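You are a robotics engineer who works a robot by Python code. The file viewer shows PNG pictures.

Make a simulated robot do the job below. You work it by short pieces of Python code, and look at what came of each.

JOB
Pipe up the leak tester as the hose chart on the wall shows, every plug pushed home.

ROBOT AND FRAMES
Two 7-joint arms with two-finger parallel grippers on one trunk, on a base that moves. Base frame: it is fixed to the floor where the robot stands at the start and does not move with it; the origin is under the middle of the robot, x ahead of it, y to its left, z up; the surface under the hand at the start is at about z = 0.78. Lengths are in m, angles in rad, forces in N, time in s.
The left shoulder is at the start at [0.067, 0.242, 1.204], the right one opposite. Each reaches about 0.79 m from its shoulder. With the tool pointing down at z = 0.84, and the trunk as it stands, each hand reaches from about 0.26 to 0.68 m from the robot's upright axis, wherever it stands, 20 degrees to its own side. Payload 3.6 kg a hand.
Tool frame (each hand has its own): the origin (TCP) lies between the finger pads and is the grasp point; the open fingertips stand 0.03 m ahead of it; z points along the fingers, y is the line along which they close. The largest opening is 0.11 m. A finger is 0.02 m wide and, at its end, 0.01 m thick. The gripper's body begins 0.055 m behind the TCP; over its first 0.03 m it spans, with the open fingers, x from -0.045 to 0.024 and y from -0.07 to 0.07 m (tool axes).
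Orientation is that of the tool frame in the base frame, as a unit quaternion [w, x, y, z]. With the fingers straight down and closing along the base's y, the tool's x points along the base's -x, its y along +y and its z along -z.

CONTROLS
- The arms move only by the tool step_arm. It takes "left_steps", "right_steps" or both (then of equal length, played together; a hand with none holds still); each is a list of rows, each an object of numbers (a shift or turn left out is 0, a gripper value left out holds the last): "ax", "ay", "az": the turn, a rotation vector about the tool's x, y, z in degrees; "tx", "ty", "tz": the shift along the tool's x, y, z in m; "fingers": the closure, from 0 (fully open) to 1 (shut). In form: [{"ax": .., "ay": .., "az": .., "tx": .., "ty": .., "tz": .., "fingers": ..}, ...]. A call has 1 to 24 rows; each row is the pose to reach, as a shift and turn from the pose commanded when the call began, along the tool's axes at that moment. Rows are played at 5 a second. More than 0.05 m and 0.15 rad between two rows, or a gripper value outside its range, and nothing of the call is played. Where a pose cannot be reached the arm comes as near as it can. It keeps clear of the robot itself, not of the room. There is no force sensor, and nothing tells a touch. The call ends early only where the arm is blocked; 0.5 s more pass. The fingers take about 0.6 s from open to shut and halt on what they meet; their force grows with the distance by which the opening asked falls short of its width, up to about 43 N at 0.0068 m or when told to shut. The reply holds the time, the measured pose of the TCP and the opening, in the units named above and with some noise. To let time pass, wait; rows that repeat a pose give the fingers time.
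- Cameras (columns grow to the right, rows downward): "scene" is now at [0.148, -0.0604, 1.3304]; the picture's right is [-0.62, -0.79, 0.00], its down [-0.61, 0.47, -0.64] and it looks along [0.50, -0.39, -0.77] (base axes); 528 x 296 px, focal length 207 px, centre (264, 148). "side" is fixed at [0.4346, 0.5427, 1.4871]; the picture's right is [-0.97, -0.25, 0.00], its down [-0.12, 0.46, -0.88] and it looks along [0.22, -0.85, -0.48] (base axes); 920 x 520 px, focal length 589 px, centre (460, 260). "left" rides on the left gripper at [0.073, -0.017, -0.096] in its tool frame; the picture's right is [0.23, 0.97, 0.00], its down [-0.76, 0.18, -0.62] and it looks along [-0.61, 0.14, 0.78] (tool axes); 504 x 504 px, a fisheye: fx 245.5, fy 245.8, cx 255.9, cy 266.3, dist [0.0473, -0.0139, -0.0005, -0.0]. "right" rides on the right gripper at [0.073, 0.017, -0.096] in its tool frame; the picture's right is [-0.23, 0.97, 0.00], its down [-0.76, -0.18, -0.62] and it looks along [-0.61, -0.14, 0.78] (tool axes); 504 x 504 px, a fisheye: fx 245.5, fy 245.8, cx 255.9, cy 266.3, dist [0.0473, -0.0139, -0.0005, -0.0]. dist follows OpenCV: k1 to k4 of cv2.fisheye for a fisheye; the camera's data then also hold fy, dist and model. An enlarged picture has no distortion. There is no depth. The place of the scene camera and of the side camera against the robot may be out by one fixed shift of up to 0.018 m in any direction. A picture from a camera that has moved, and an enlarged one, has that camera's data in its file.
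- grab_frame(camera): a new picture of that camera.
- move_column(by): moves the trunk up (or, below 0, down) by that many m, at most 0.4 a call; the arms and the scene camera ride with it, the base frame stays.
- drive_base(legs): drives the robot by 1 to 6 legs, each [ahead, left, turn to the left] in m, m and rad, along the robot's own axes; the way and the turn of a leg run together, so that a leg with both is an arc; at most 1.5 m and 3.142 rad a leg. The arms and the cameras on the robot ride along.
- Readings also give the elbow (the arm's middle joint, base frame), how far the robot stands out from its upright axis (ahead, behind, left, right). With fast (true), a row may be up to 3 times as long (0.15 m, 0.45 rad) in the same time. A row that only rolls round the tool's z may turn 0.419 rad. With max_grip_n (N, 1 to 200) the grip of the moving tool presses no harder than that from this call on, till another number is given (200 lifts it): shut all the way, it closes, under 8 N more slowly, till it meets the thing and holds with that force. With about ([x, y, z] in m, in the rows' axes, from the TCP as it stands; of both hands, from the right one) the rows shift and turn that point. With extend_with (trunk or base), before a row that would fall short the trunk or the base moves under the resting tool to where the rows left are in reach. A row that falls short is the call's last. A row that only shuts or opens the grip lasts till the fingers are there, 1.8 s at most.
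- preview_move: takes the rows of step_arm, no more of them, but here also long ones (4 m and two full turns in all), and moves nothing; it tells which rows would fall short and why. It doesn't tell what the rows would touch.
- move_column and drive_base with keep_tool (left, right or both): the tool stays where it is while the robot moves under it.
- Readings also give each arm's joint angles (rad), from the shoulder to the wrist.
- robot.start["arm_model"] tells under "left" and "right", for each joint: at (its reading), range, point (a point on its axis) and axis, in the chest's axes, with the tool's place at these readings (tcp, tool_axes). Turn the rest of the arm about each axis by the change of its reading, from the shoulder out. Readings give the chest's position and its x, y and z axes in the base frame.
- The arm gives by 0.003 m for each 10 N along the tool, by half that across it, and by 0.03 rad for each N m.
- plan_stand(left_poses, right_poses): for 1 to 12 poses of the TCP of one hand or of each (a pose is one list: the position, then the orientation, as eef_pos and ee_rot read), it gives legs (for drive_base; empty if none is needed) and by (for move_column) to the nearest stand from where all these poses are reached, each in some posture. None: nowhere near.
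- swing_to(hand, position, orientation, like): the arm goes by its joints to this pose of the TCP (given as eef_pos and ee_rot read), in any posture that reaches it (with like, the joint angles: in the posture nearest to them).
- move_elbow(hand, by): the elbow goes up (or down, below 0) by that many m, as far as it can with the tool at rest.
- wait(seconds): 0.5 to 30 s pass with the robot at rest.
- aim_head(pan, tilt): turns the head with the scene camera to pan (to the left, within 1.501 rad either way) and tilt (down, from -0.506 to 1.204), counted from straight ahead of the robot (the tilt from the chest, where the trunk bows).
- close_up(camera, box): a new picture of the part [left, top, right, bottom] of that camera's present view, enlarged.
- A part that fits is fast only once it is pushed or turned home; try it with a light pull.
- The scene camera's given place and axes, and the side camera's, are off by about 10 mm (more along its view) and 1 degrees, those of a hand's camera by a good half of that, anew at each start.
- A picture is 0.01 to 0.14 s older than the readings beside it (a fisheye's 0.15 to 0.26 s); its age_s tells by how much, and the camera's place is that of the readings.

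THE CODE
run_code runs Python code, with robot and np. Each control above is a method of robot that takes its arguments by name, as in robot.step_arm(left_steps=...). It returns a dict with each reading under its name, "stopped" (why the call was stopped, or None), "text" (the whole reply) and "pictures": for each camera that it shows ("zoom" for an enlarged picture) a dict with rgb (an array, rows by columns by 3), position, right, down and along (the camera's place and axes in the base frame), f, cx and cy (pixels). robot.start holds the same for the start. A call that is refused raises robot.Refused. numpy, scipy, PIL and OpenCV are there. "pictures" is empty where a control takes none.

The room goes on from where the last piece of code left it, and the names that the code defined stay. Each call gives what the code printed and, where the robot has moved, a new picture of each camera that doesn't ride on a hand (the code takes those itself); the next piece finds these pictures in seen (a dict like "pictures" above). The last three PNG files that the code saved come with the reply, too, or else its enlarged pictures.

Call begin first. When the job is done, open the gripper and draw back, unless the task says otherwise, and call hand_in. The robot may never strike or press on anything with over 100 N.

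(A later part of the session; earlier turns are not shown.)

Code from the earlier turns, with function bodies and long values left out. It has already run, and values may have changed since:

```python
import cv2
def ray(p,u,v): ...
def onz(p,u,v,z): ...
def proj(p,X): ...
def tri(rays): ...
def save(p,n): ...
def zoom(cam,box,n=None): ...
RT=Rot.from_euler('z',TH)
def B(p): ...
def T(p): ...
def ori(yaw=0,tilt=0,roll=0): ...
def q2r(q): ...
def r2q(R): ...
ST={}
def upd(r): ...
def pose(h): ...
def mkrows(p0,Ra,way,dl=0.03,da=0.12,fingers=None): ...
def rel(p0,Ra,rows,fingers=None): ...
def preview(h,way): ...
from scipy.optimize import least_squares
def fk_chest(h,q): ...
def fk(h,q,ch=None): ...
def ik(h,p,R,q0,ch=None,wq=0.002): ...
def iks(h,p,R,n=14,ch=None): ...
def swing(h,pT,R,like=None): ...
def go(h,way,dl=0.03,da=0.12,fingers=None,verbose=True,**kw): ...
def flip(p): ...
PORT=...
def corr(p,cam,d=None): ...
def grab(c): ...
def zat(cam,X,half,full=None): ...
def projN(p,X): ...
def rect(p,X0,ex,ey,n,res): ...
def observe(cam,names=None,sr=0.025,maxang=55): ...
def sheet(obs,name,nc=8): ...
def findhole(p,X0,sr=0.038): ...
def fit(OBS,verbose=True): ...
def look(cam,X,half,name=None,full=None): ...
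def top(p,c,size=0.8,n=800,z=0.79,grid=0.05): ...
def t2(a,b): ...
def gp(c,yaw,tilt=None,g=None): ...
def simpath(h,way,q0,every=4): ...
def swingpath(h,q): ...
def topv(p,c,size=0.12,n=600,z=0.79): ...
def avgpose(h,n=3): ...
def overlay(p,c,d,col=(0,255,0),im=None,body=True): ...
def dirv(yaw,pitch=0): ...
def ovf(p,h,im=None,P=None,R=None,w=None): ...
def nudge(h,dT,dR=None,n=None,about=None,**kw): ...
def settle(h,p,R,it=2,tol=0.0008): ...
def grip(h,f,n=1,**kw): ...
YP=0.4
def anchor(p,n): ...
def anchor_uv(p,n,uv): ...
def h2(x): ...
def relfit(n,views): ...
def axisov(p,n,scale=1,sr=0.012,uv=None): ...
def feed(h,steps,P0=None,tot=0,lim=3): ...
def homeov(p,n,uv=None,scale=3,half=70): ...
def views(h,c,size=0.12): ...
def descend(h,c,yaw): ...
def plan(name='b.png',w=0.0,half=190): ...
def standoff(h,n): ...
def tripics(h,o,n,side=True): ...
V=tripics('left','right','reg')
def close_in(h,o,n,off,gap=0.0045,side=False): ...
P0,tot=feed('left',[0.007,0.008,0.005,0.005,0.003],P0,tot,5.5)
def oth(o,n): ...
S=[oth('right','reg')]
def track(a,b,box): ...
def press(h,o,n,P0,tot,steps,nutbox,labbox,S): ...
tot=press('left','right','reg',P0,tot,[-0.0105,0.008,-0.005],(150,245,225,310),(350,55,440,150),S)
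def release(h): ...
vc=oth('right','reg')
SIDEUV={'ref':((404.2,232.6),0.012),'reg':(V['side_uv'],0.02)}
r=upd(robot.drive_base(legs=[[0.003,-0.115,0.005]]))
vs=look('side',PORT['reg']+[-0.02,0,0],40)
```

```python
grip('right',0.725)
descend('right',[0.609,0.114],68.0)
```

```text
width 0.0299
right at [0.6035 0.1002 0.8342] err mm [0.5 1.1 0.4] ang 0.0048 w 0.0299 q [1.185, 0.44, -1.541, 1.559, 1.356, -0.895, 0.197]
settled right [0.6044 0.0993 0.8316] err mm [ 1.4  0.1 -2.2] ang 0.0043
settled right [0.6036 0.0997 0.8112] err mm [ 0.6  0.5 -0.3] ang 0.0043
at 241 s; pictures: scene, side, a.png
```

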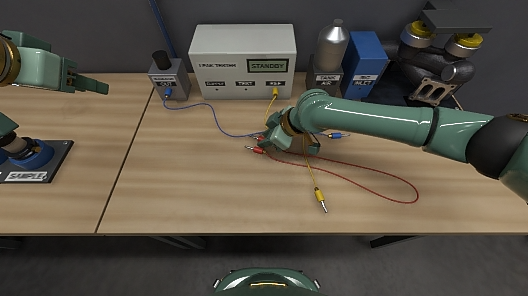

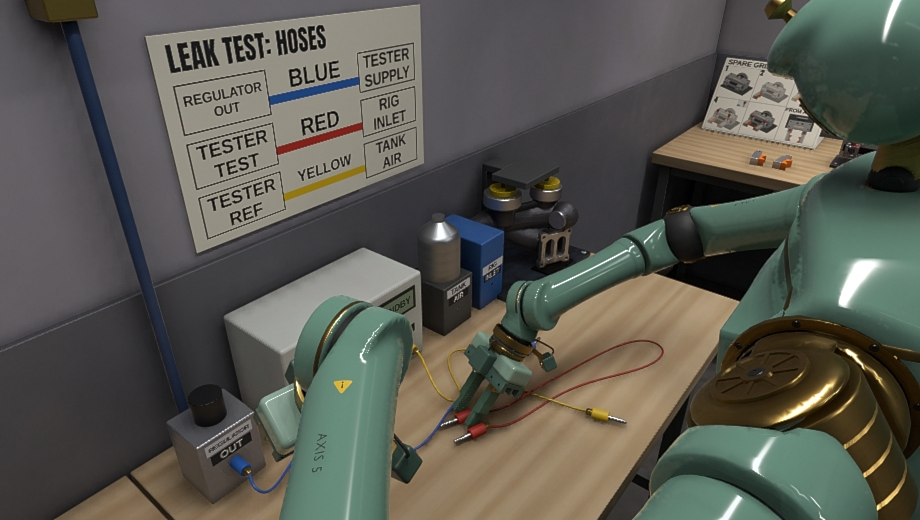

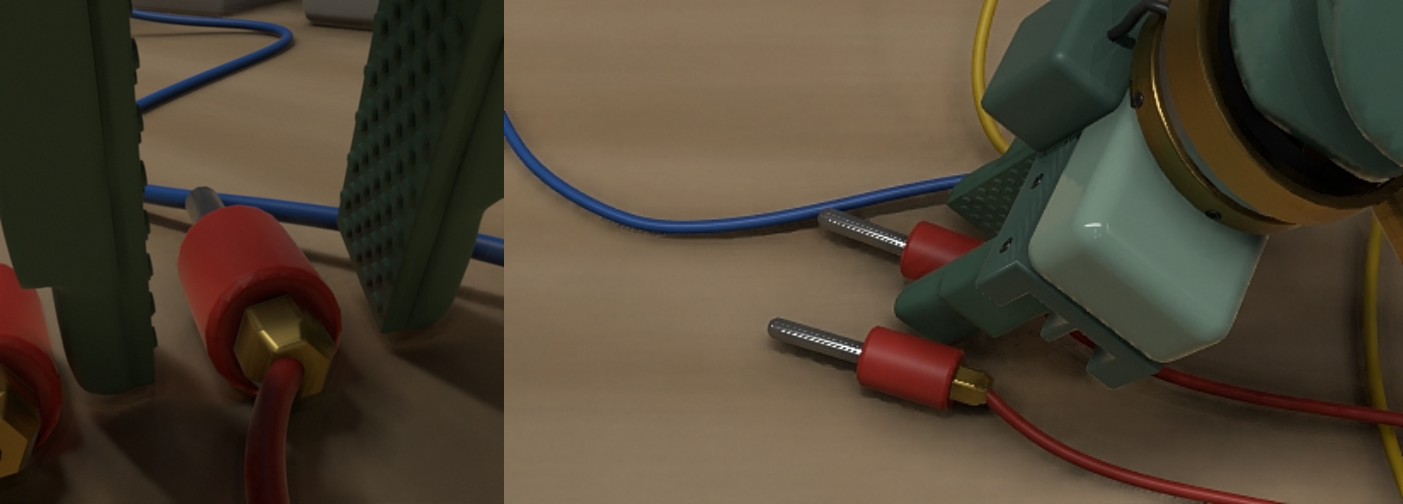

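```python
grip('right',1.0); upd(robot.wait(seconds=0.5))
go('right',[gp([0.605,0.11,0.84],68)],dl=0.015)
go('right',[gp([0.58,0.0,0.95],55),gp([0.57,-0.20,1.0],25)],dl=0.02,da=0.1)
r=upd(robot.drive_base(legs=[[0.0,-0.10,-0.003]])); upd(robot.wait(seconds=0.5)); print(T(ST['robot x, y, heading'][:2]+[0]),ST['robot x, y, heading'][2],r['stopped'])
go('right',[gp([0.60,-0.40,0.96],10),gp([0.65,-0.40,0.89],10)],dl=0.02,da=0.1)
plan('a.png',w=-0.05)
go('right',[gp([0.68,-0.30,0.86],5),gp([0.70,-0.2,0.84],0)],dl=0.015,da=0.1)
plan('b.png',w=-0.05)
```

```text
width 0.0167
right at [0.5996 0.093  0.8633] err mm [ 0.6 -2.1  1.5] ang 0.0027 w 0.0167 q [1.229, 0.483, -1.524, 1.649, 1.389, -0.958, 0.255]
right at [ 0.5552 -0.2076  1.0197] err mm [-0.3 -0.8 -2.1] ang 0.0088 w 0.0167 q [1.415, 1.426, -1.363, 2.26, 1.541, -1.155, 0.805]
[ 0.1007 -0.0027  0.    ] -0.432 None
right at [ 0.6349 -0.4039  0.9132] err mm [ 0.7 -1.1  1.4] ang 0.0033 w 0.0167 q [1.218, 1.281, -1.417, 1.782, 1.304, -0.855, 0.726]
right at [ 0.6824 -0.1988  0.8628] err mm [-1.6  1.2  1. ] ang 0.0031 w 0.0167 q [1.19, 0.689, -1.457, 1.663, 0.953, -1.293, 1.531]
at 257 s; pictures: scene, side, a.png, b.png
```

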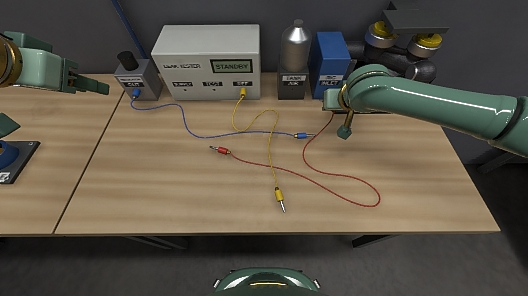

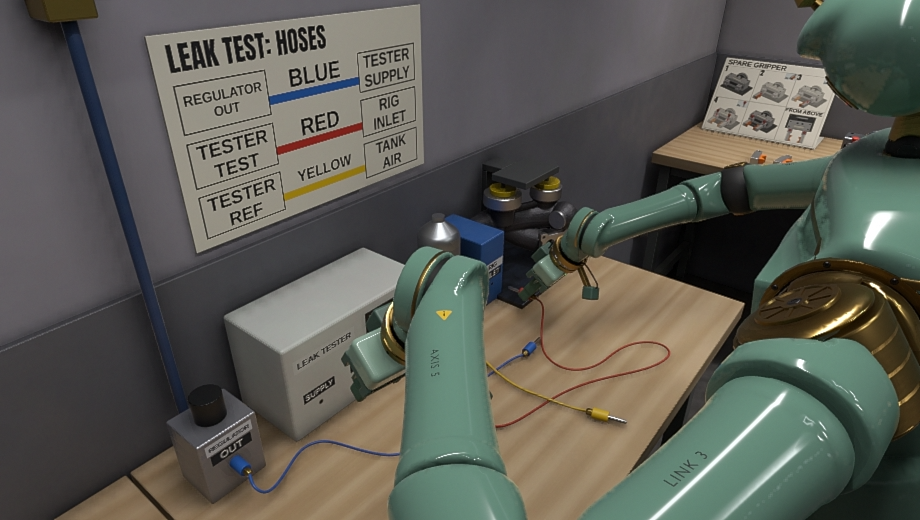

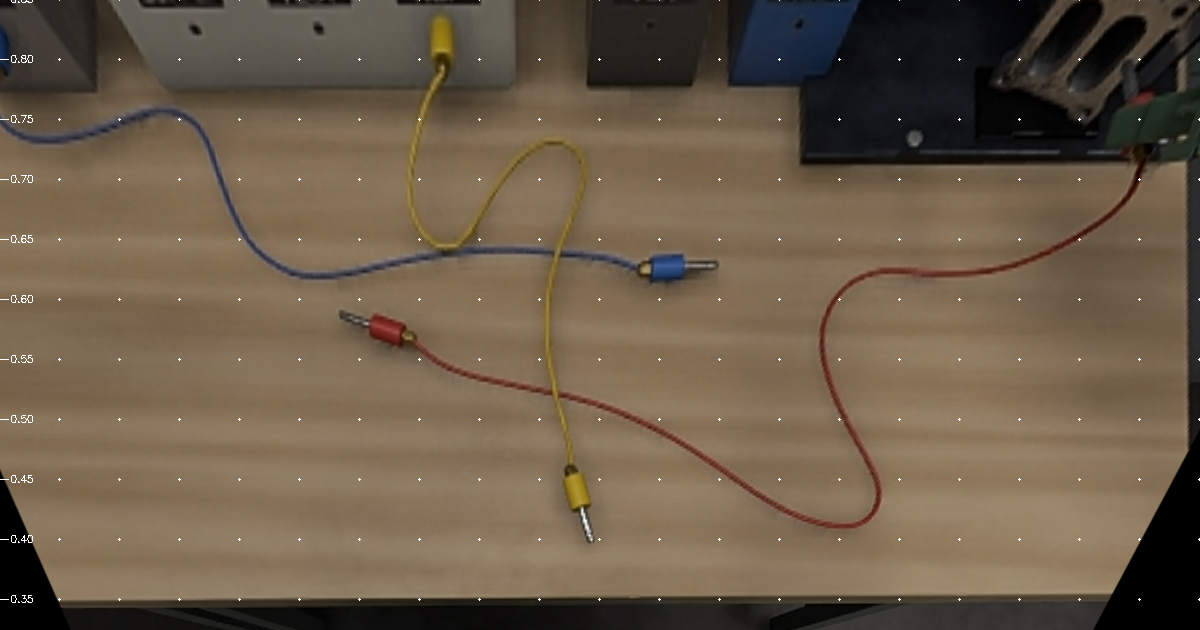

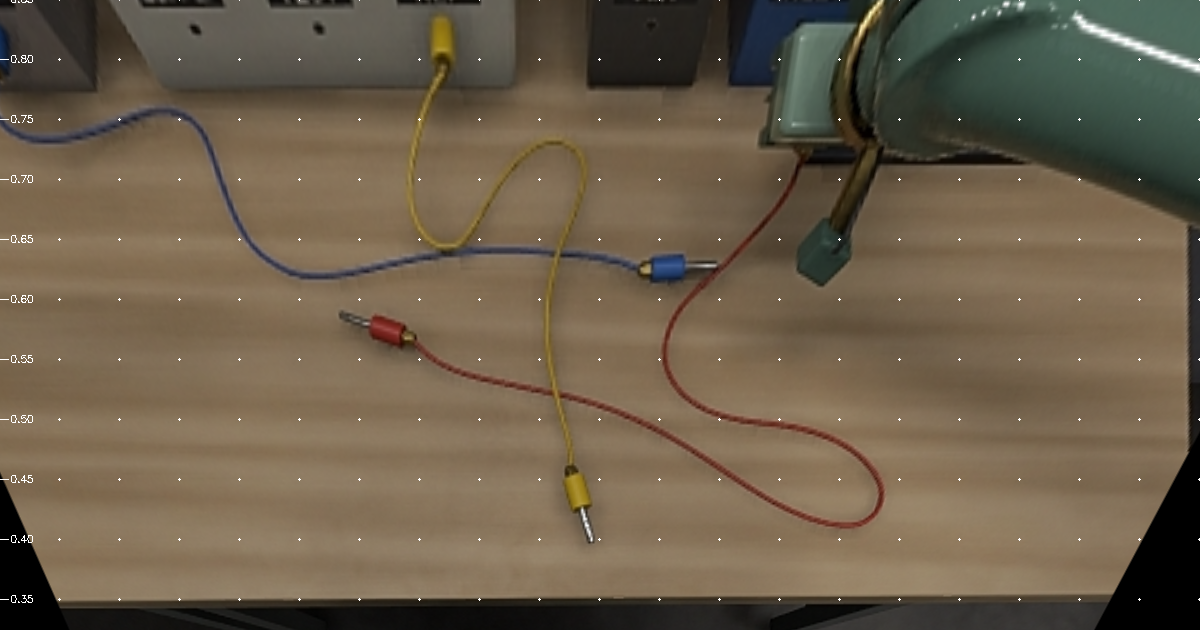

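```python
standoff('right','rig')
go('left',[([0.60,0.12,0.98],ori(-50,35)),([0.67,-0.026,0.885],ori(-65,35))],fingers=0)
V=tripics('right','left','rig')
```

```text
right at [ 0.7101 -0.1994  0.8496] err mm [ 0.4  0.2 -2.4] ang 0.0017 w 0.0167 q [1.196, 0.621, -1.45, 1.508, 0.953, -1.21, 1.435]
settled right [ 0.71   -0.1985  0.8534] err mm [0.3 1.2 1.4] ang 0.0047
left at [ 0.6675 -0.0279  0.8848] err mm [-2.5 -1.9 -0.2] ang 0.0041 w 0.1101 q [1.082, 0.23, -1.122, 1.319, 1.398, -1.251, 0.105]
left hole [301.3 447.5] 0.88
side hole [349.2 281.7] 0.33
at 265 s; pictures: scene, side, a.png, b.png, c.png
```

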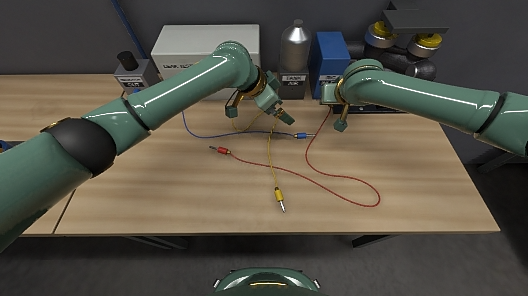

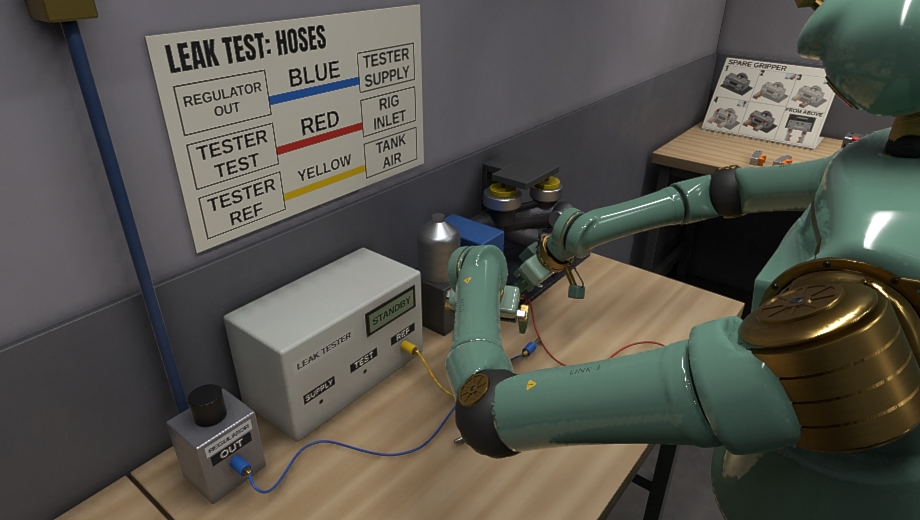

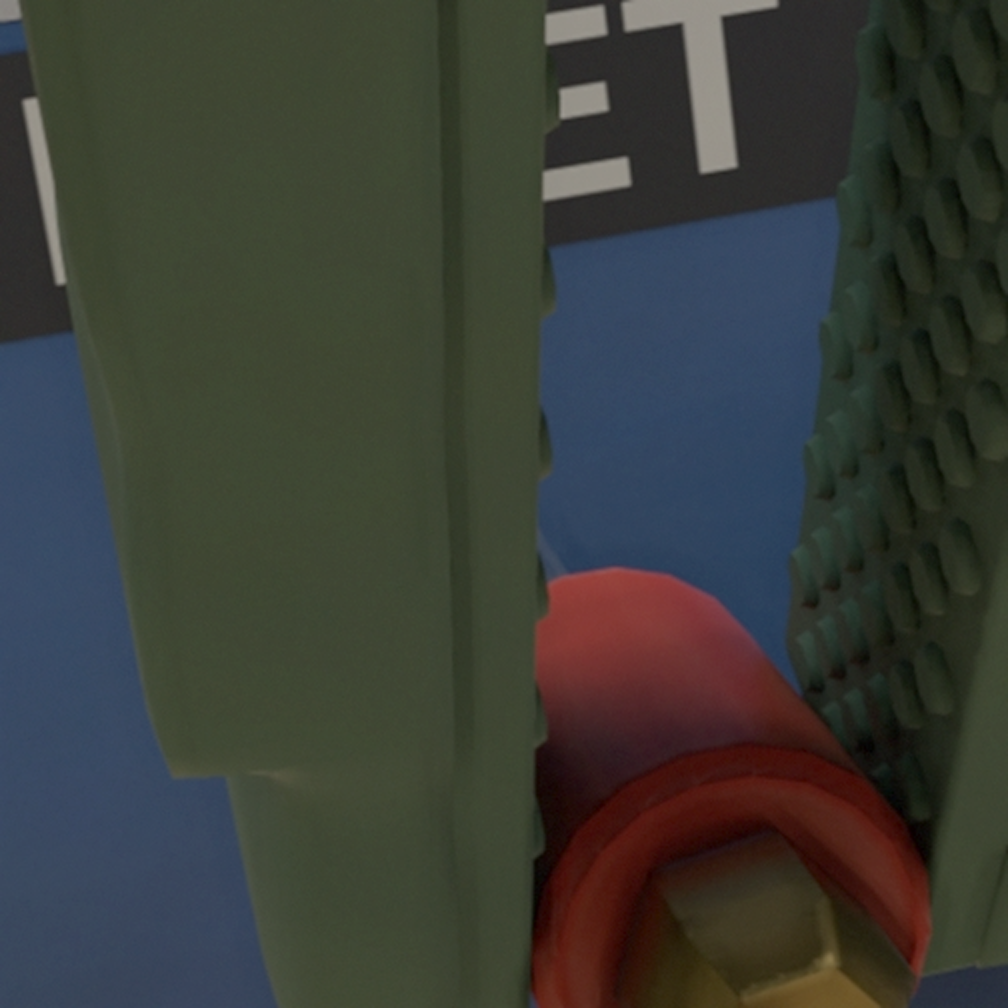

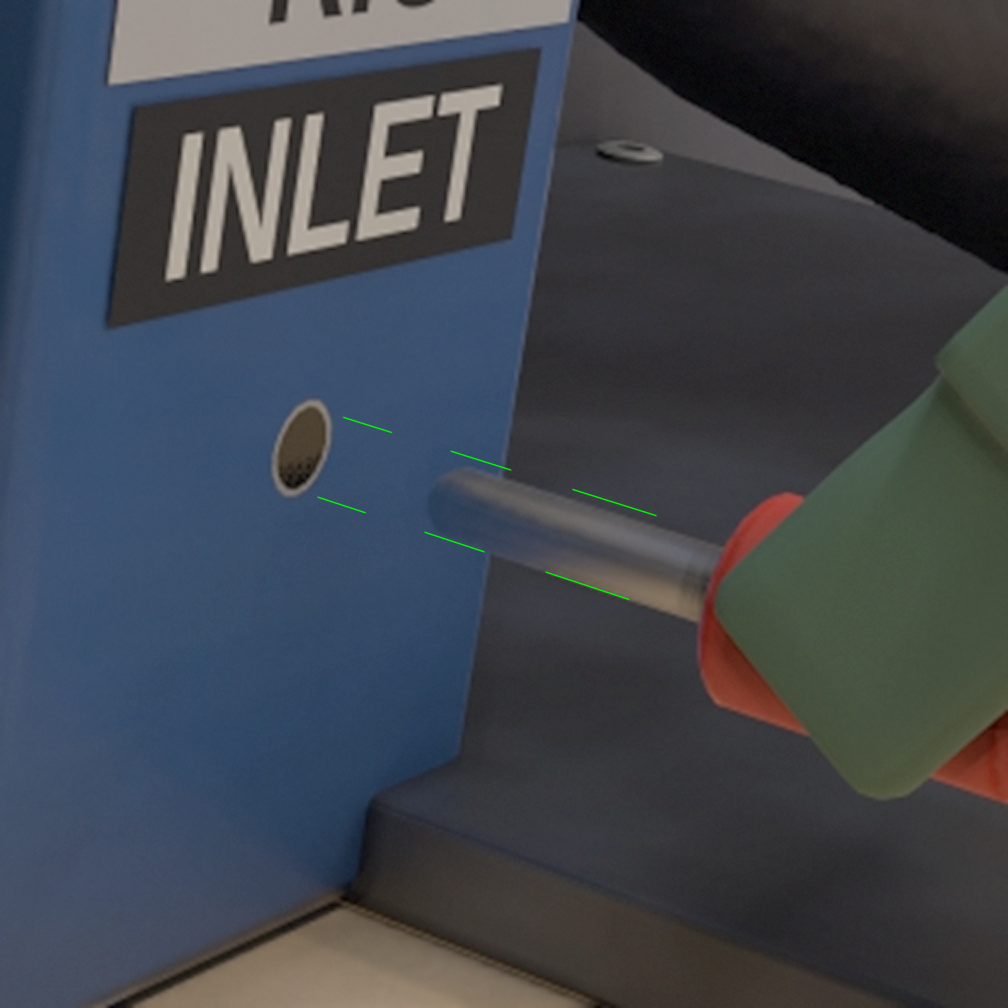

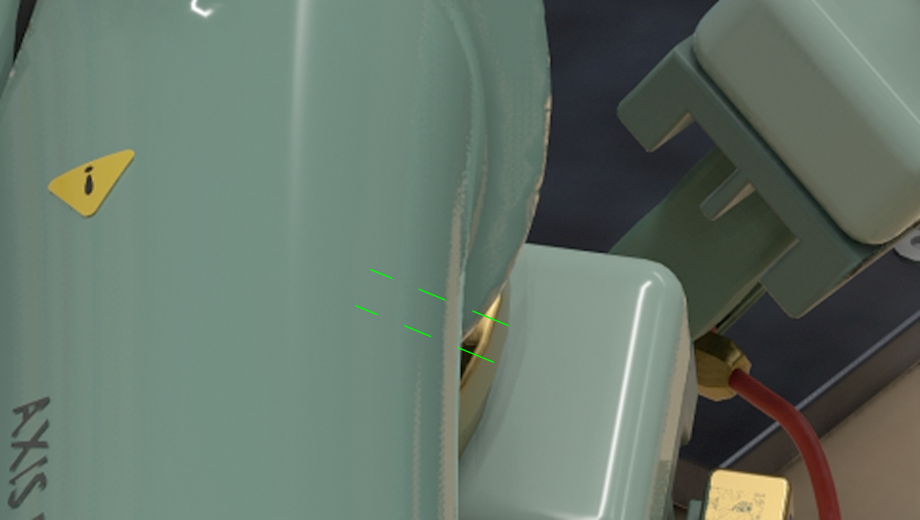

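```python
def reg_label(own,othq,n,wr,zr):
    """anchor 'own' by matching the face (label) with the anchored other view; wr,zr: window relative to hole"""
    res=0.0001;N=701;c=350
    A,_,X=rect(othq,PORT[n],[0,-1,0],[0,0,-1],N,res); Bi,_,_=rect(own,PORT[n],[0,-1,0],[0,0,-1],N,res)
    x0,x1=int(c-wr[1]/res),int(c-wr[0]/res); y0,y1=int(c-zr[1]/res),int(c-zr[0]/res)
    t=cv2.GaussianBlur(Bi[y0:y1,x0:x1].astype(np.float32),(0,0),2); m=cv2.matchTemplate(A.astype(np.float32),t,cv2.TM_CCOEFF_NORMED)
    mm=np.full_like(m,-1); mm[max(0,y0-50):y0+50,max(0,x0-50):x0+50]=m[max(0,y0-50):y0+50,max(0,x0-50):x0+50]
    y,x=np.unravel_index(mm.argmax(),m.shape); sh=np.array([0,-(x-x0)*res,-(y-y0)*res]); print('label match',round(float(m[y,x]),3),'shift mm',sh*1000)
    q=dict(own); q['position']=own['position']+B(sh)
    Bi=Bi.copy(); cv2.rectangle(Bi,(x0,y0),(x1,y1),(0,255,0),1); save(np.hstack([A,Bi]),'c.png')
    return q
def axisfit(n,sil,ypri=0.7):
    """sil: (anchored pic, uv, radius, side) silhouette points"""
    def res(x):
        c=PORT[n]+[-0.017,x[0],x[1]]; d=dirv(x[2],x[3]); out=[]
        for p,uv,r in sil:
            o,v=ray(p,*uv); o=T(o);v=T(v); nn=np.cross(v,d); nn/=np.linalg.norm(nn); out.append((abs((c-o)@nn)-r)*1000/0.15)
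        return np.r_[out,(x[2]-YP)/ypri]
    best=None
    for w0 in(-0.002,0,0.002):
        for z0 in(-0.002,0,0.002):
            o=least_squares(res,[w0,z0,YP,0],x_scale=[1e-3,1e-3,1,1])
            if best is None or o.cost<best.cost: best=o
    print('axis at -17mm: w,z mm',(best.x[:2]*1000).round(2),'yaw,pitch',best.x[2:].round(2),'res',best.fun.round(1)); return best.x
def tip_u(n,p,uv,x):
    c=PORT[n]+[-0.017,x[0],x[1]]; X,e=tri([ray(p,*uv),(B(c),B(dirv(x[2],x[3])))]); off=T(X)-PORT[n]; print('tip - hole',(off*1000).round(2)); return off
oq=anchor_uv(V['oth'],'rig',V['oth_uv'])
wq=reg_label(V['own'],oq,'rig',(-0.0195,-0.005),(0.009,0.025))
x=axisfit('rig',[(oq,h2((500,477)),0.003),(oq,h2((715,544)),0.003),(oq,h2((490,553)),0.003),(oq,h2((695,618)),0.003),(wq,h2((542,531)),0.003),(wq,h2((566,572)),0.003),(wq,h2((735,621)),0.009),(wq,h2((850,758)),0.009)])
off=tip_u('rig',oq,h2((457,503)),x)
```

```text
label match 0.853 shift mm [ 0.  -0.9  1.9]
axis at -17mm: w,z mm [ 0.58 -0.16] yaw,pitch [-0.66 -0.43] res [ 0.7  0.9  1.3  0.2  1.  -0.1 -1.   0.1 -1.5]
tip - hole [-16.47   0.58  -0.2 ]
at 265 s; pictures: c.png
```

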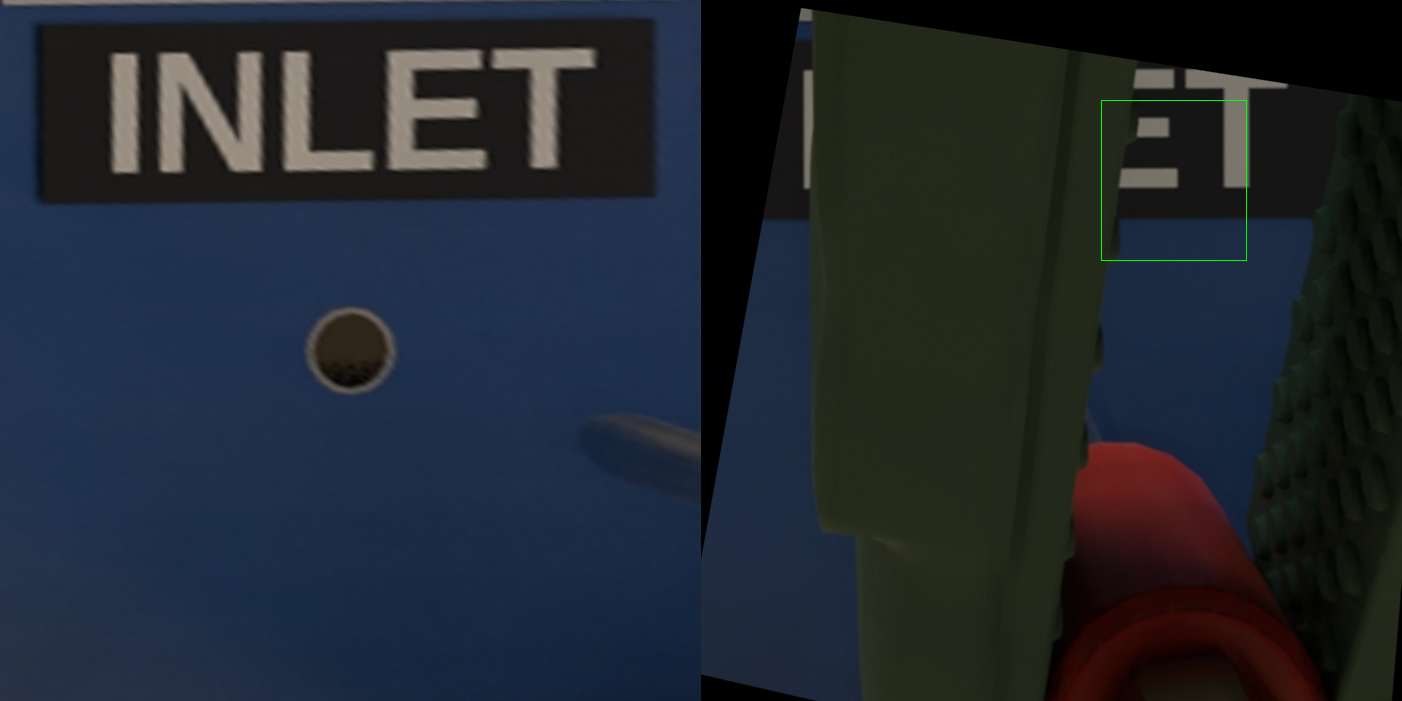

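```python
V2=close_in('right','left','rig',off)
oq=anchor_uv(V2['oth'],'rig',V2['oth_uv'])
wq=reg_label(V2['own'],oq,'rig',(-0.0195,-0.008),(0.009,0.025))
def ideal(q,n,gap,scale=2):
    im=cv2.resize((255*(q['rgb']/255.)**0.7).astype(np.uint8),None,fx=scale,fy=scale,interpolation=cv2.INTER_CUBIC)
    d=dirv(YP); a=np.array([-d[1],d[0],0]); b=np.array([0,0,1.]); th=np.linspace(0,2*np.pi,60)
    for s_,r_,col in((0,0.0036,(255,255,0)),(-gap,0.003,(0,255,0)),(-gap-0.0295,0.009,(0,255,0)),(-gap-0.053,0.009,(0,255,0))):
        X=PORT[n]+s_*d+r_*(np.cos(th)[:,None]*a+np.sin(th)[:,None]*b)
        for x in (projN(q,RT.apply(X))+0.5)*scale-0.5: cv2.circle(im,(int(round(x[0])),int(round(x[1]))),1,col,-1)
    return im
save(ideal(wq,'rig',0.0045),'a.png')
```

```text
cmd [12.  -0.6  0.2] meas [13.  -0.8 -0.7]
left hole [302.8 448.7] 0.81
label match 0.993 shift mm [ 0.  -0.5  0.5]
at 268 s; pictures: scene, side, b.png, c.png, a.png
```

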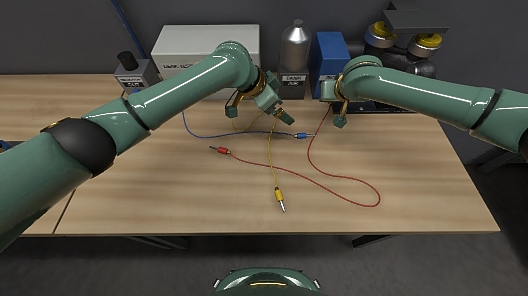

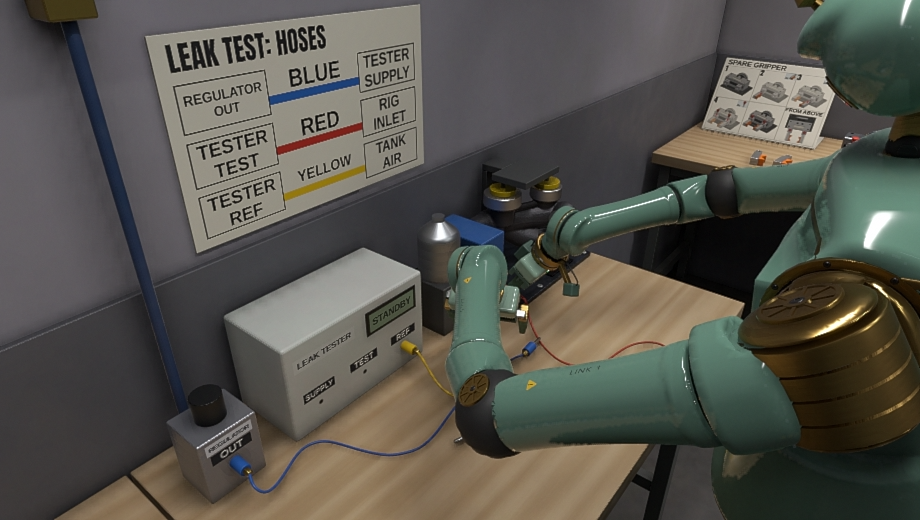

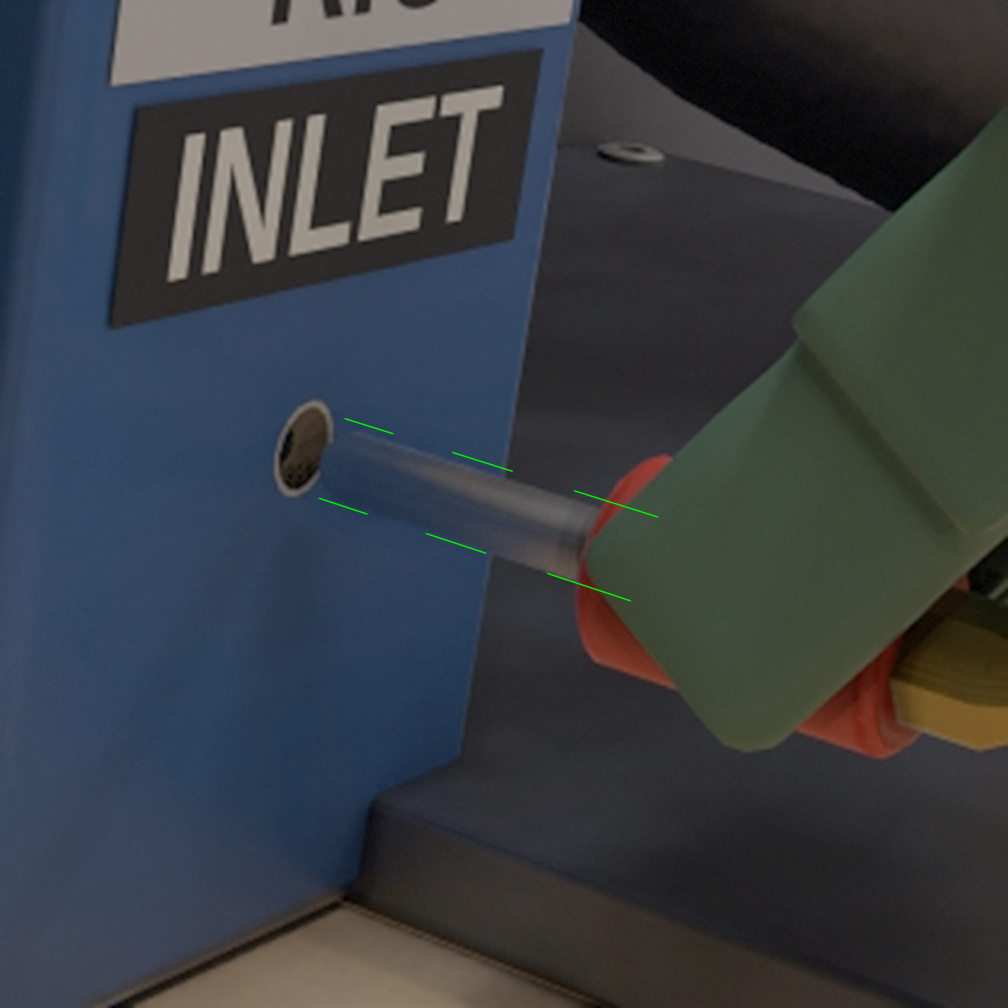

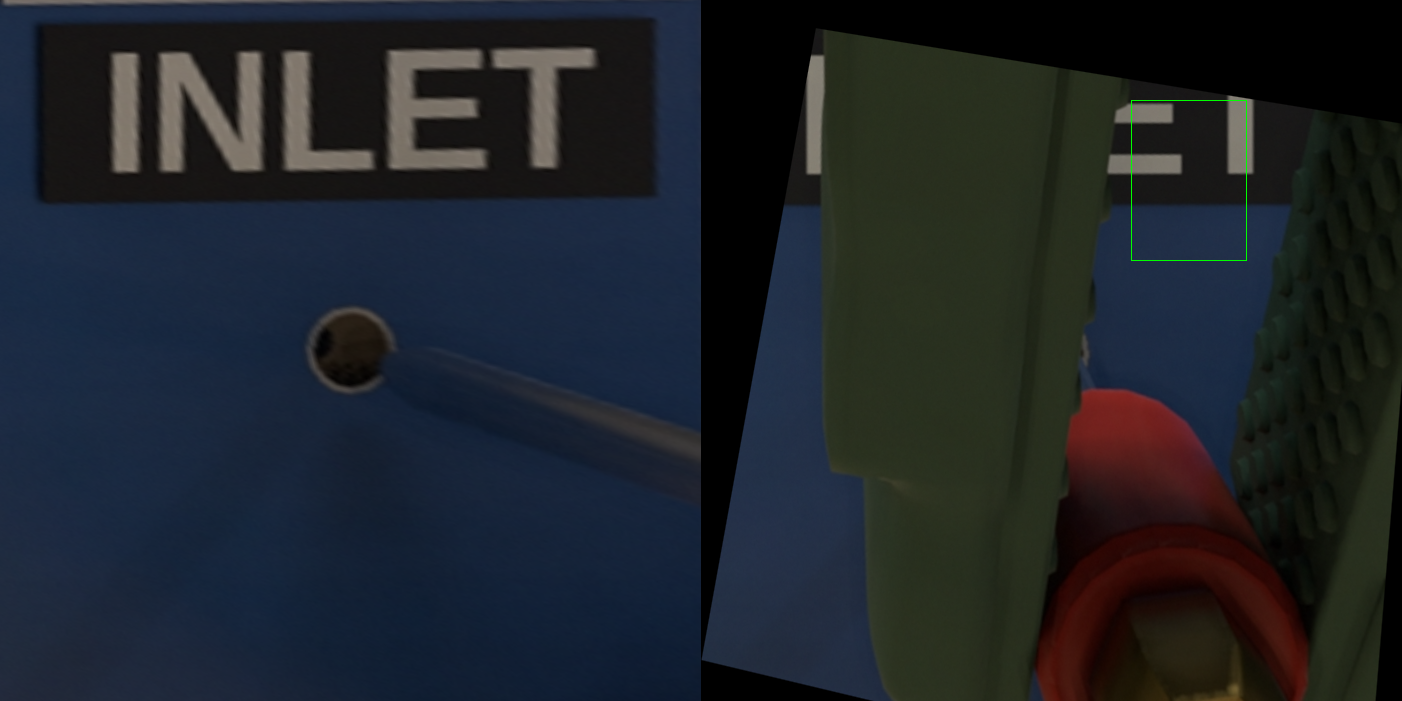

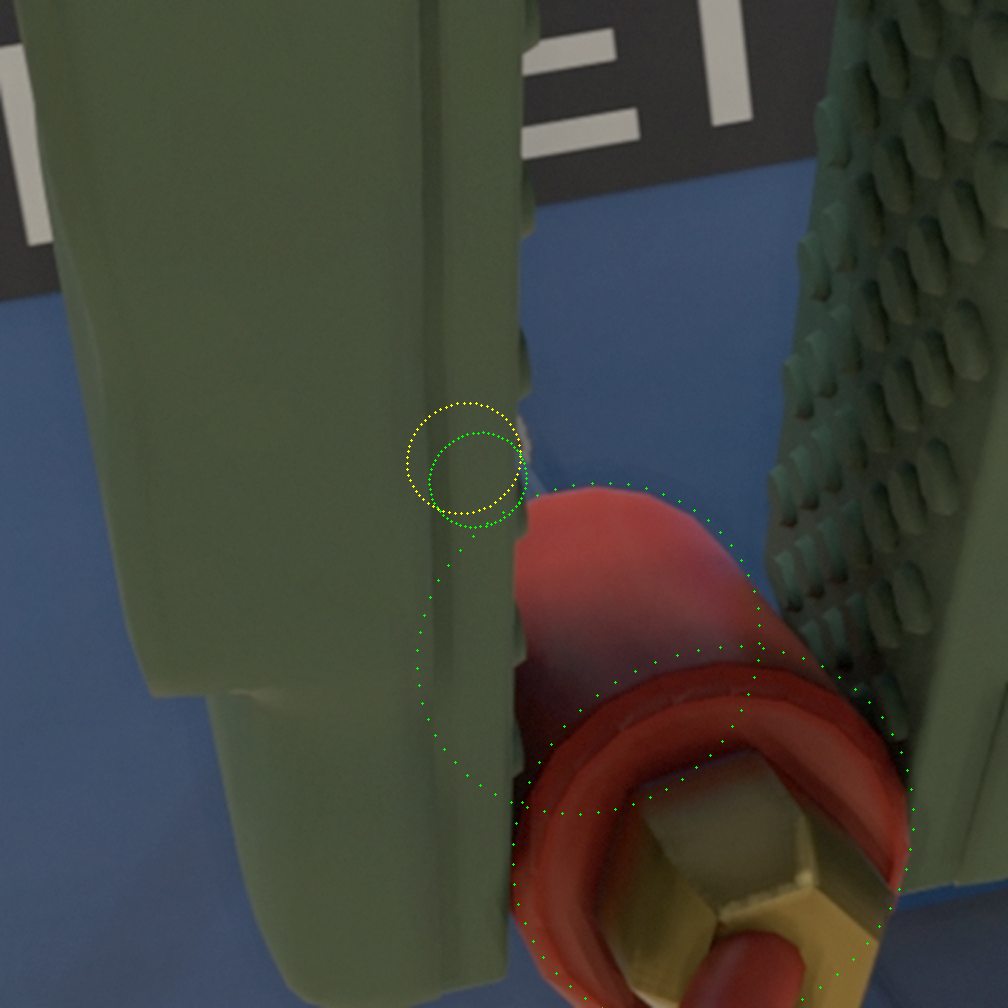

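```python
P0,tot=feed('right',[0.007,0.007],lim=2.5)
if tot>0.0135: P0,tot=feed('right',[0.008,0.005,0.005,0.003],P0,tot,5.5)
S=[oth('left','rig')]; save(S[0],'a.png')
```

```text
cmd 7.0 meas [ 6.  -0.3  0.7] u 0.7291 rot [0.21 0.08 0.15] w 0.0167
cmd 14.0 meas [13.2 -0.2  1.8] u 0.7362 rot [0.   0.36 0.07] w 0.0167
cmd 22.0 meas [19.6  0.5  1.2] u 0.7426 rot [0.05 0.51 0.15] w 0.0167
cmd 27.0 meas [21.  -0.7  1.9] u 0.7440 rot [-0.08  0.63  0.02] w 0.0167
lagging
at 277 s; pictures: scene, side, a.png
```

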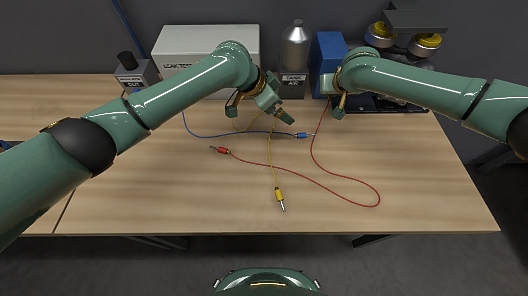

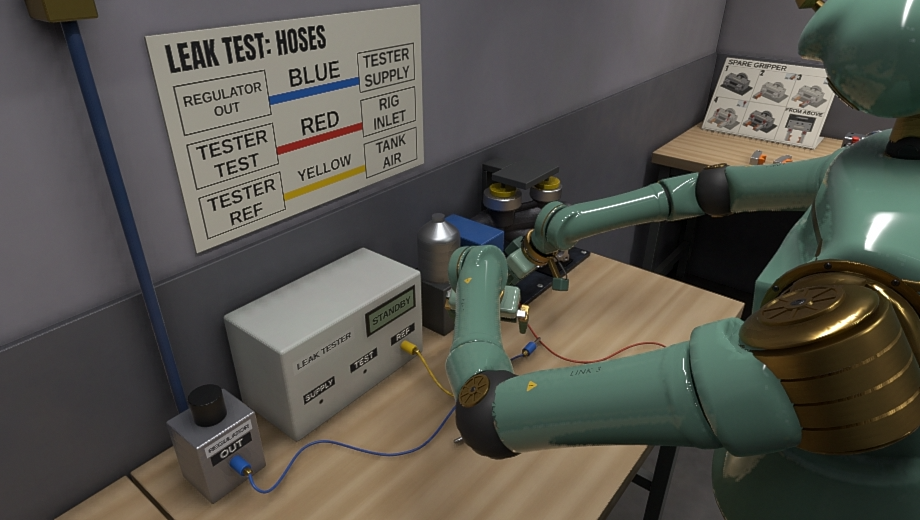

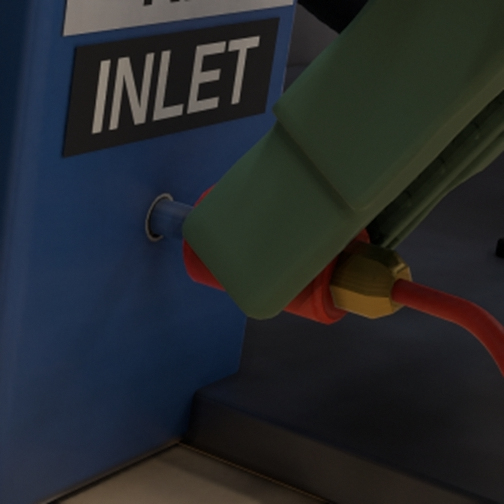

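```python
NB=(330,250,410,318); LB=(62,45,170,160)
tot=press('right','left','rig',P0,tot,[0.002,0.002,0.002],NB,LB,S)
save(S[-1],'a.png')
```

```text
cmd 29.0 meas [25.   0.2  2.2] u 0.7480 rot [0.07 0.62 0.14] w 0.0167
   nut moved mm [-2.78 -0.85]
cmd 31.0 meas [26.9 -0.   2.2] u 0.7500 rot [0.07 0.62 0.14] w 0.0167
   nut moved mm [-4.54 -1.4 ]
cmd 33.0 meas [29.5 -0.1  2.3] u 0.7526 rot [-0.08  0.77 -0.07] w 0.0167
   nut moved mm [-7.05 -2.31]
at 282 s; pictures: scene, side, a.png
```

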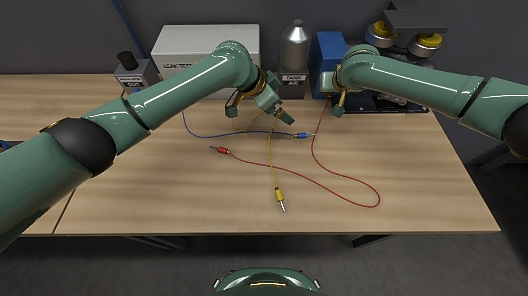

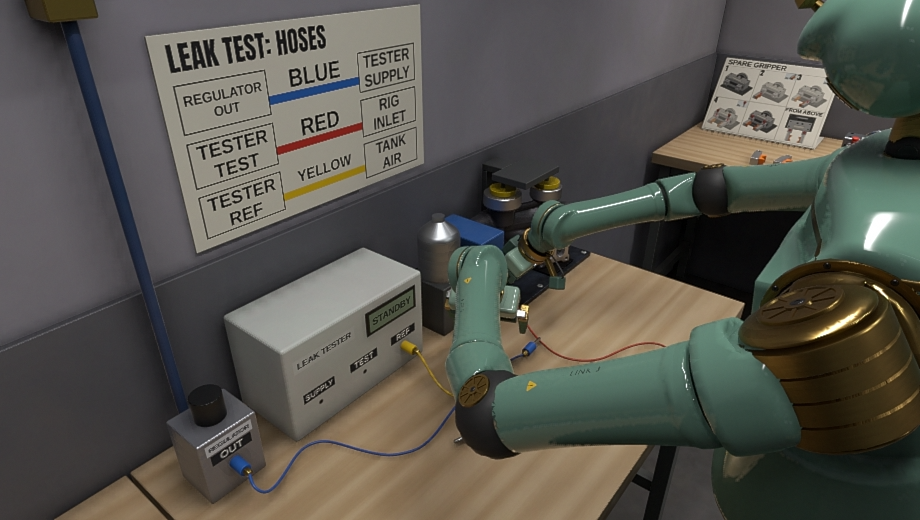

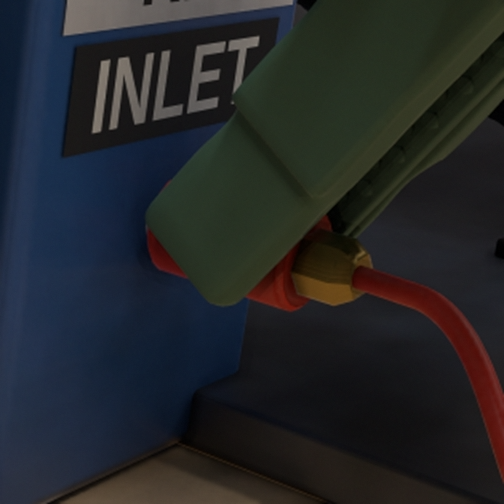

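```python
tot=press('right','left','rig',P0,tot,[0.002,0.002,0.002,0.002],NB,LB,S)
save(S[-1],'a.png')
```

```text
cmd 35.0 meas [31.4  1.3  1.9] u 0.7545 rot [0.07 0.62 0.14] w 0.0167
   nut moved mm [-10.12  -3.03]
cmd 37.0 meas [31.6  1.1  2. ] u 0.7547 rot [-0.17  0.66  0.1 ] w 0.0167
   nut moved mm [-10.15  -3.28]
cmd 39.0 meas [31.5  1.2  2. ] u 0.7546 rot [-0.05  0.77  0.04] w 0.0167
   nut moved mm [-10.21  -3.22]
cmd 41.0 meas [31.6  1.2  2.1] u 0.7547 rot [0.14 0.97 0.1 ] w 0.0167
   nut moved mm [-10.2  -3.4]
at 288 s; pictures: scene, side, a.png
```

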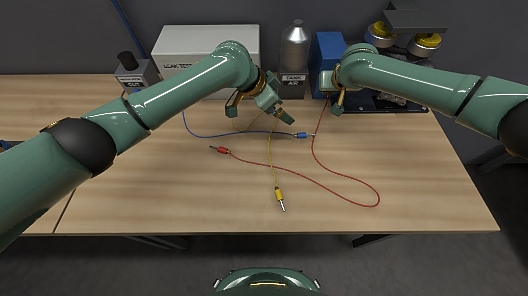

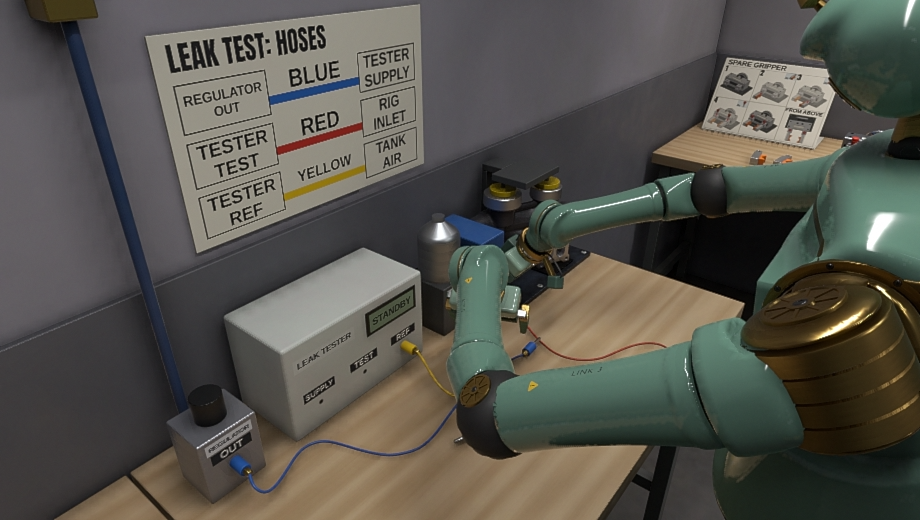

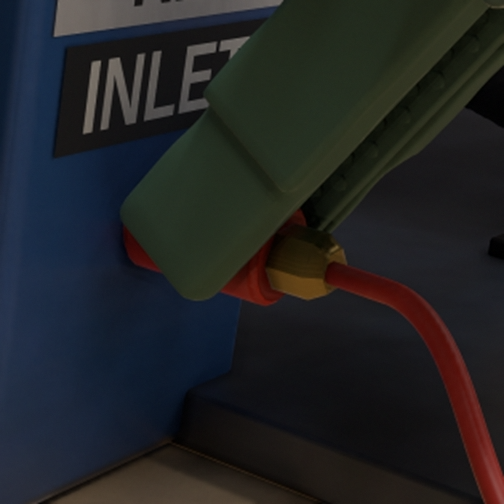

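```python
tot=press('right','left','rig',P0,tot,[-0.0115,0.008,-0.005],NB,LB,S)
release('right')
vc=oth('left','rig'); d=track(V2['oth'],vc,(62,45,170,160)); 
save(np.hstack([vc['rgb'],cv2.resize(homeov(vc,'rig',V2['oth_uv']+d,3,84),(504,504))]),'a.png')
go('right',[([0.62,-0.30,1.0],ori(10,35)),([0.55,-0.40,1.03],ori(10,35))])
go('left',[([0.60,0.08,0.99],ori(-65,35))],fingers=0.69)
r=upd(robot.drive_base(legs=[[0.0,-0.13,0.003]])); upd(robot.wait(seconds=0.5)); print(T(ST['robot x, y, heading'][:2]+[0]),ST['robot x, y, heading'][2],r['stopped'])
plan('b.png',w=-0.05)
simpath('left',[(T(pose('left')[0]),pose('left')[1]),gp([0.50,-0.05,0.93],-120),gp([0.44,-0.032,0.87],-166),gp([0.44,-0.032,0.79],-166),gp([0.46,-0.08,0.88],-140),gp([0.55,-0.15,0.89],-70),gp([0.69,-0.085,0.85],0),gp([0.767,-0.085,0.83],0)],ST['left_joint angles'],5)
```

```text
cmd 29.5 meas [31.2  1.2  1.4] u 0.7543 rot [0.04 0.08 0.19] w 0.0167
   nut moved mm [-10.15  -2.28]
cmd 37.5 meas [31.6  1.1  1.9] u 0.7547 rot [-0.04  0.74  0.06] w 0.0167
   nut moved mm [-10.15  -3.18]
cmd 32.5 meas [31.5  1.1  1.7] u 0.7545 rot [0.06 0.35 0.06] w 0.0167
   nut moved mm [-10.11  -2.8 ]
width 0.0375
right at [ 0.7055 -0.2002  0.9431] err mm [ 0.1  1.1 -2.9] ang 0.0 w 0.0375 q [1.353, 0.702, -1.415, 1.693, 1.176, -1.424, 1.487]
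right at [ 0.5503 -0.3974  1.0293] err mm [ 0.3  2.6 -0.7] ang 0.0026 w 0.0375 q [1.339, 1.602, -1.274, 2.197, 1.555, -1.126, 0.829]
left at [0.6032 0.0816 0.9899] err mm [ 3.2  1.6 -0.1] ang 0.0045 w 0.0343 q [1.15, 0.668, -1.047, 1.904, 1.67, -1.466, 0.36]
[ 0.1025 -0.1312  0.    ] -0.431 None
0 [ 0.5925 -0.0458  0.986 ] [ 1.2   0.7  -1.12  1.9   1.75 -1.4   0.22] 0.0 0.61 [0.3977 0.2931 1.0896]
5 [ 0.5397 -0.0398  0.9646] [ 1.15  0.72 -1.12  1.87  2.07 -1.55 -0.32] 0.0 0.64 [0.39   0.2964 1.0799]
10 [ 0.493  -0.0339  0.9347] [ 1.21  0.67 -1.28  1.8   2.31 -1.74 -0.75] 0.0 0.55 [0.4026 0.2836 1.0847]
15 [ 0.4555 -0.0281  0.8918] [ 1.29  0.56 -1.52  1.72  2.41 -1.9  -1.15] 0.0 0.45 [0.4264 0.2507 1.0912]
20 [ 0.4639 -0.0489  0.8568] [ 1.12  0.53 -1.39  1.66  2.25 -1.82 -1.05] 0.0 0.62 [0.4084 0.2438 1.0499]
25 [ 0.492  -0.0875  0.9045] [ 1.07  0.56 -1.22  1.8   2.05 -1.59 -0.55] 0.0 0.71 [0.3996 0.2543 1.0459]
30 [ 0.5248 -0.1172  0.9091] [ 1.02  0.54 -1.19  1.89  1.63 -1.37 -0.  ] 0.0 0.62 [0.3938 0.249  1.0331]
35 [ 0.5681 -0.1259  0.9045] [ 1.    0.48 -1.21  1.9   1.22 -1.38  0.66] 0.0 0.61 [0.3968 0.2301 1.0231]
40 [ 0.6269 -0.1032  0.8863] [ 1.    0.39 -1.22  1.76  0.96 -1.52  1.24] 0.0 0.75 [0.4036 0.2036 1.0163]
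45 [ 0.6997 -0.085   0.8651] [ 1.06  0.22 -1.22  1.38  0.85 -1.57  1.56] 0.0 0.62 [0.4239 0.1516 1.0247]
47 [ 0.751  -0.085   0.8518] [ 1.15  0.12 -1.26  1.05  0.85 -1.33  1.39] 0.0 0.52 [0.4407 0.1193 1.0465]
at 303 s; pictures: scene, side, a.png, b.png
```

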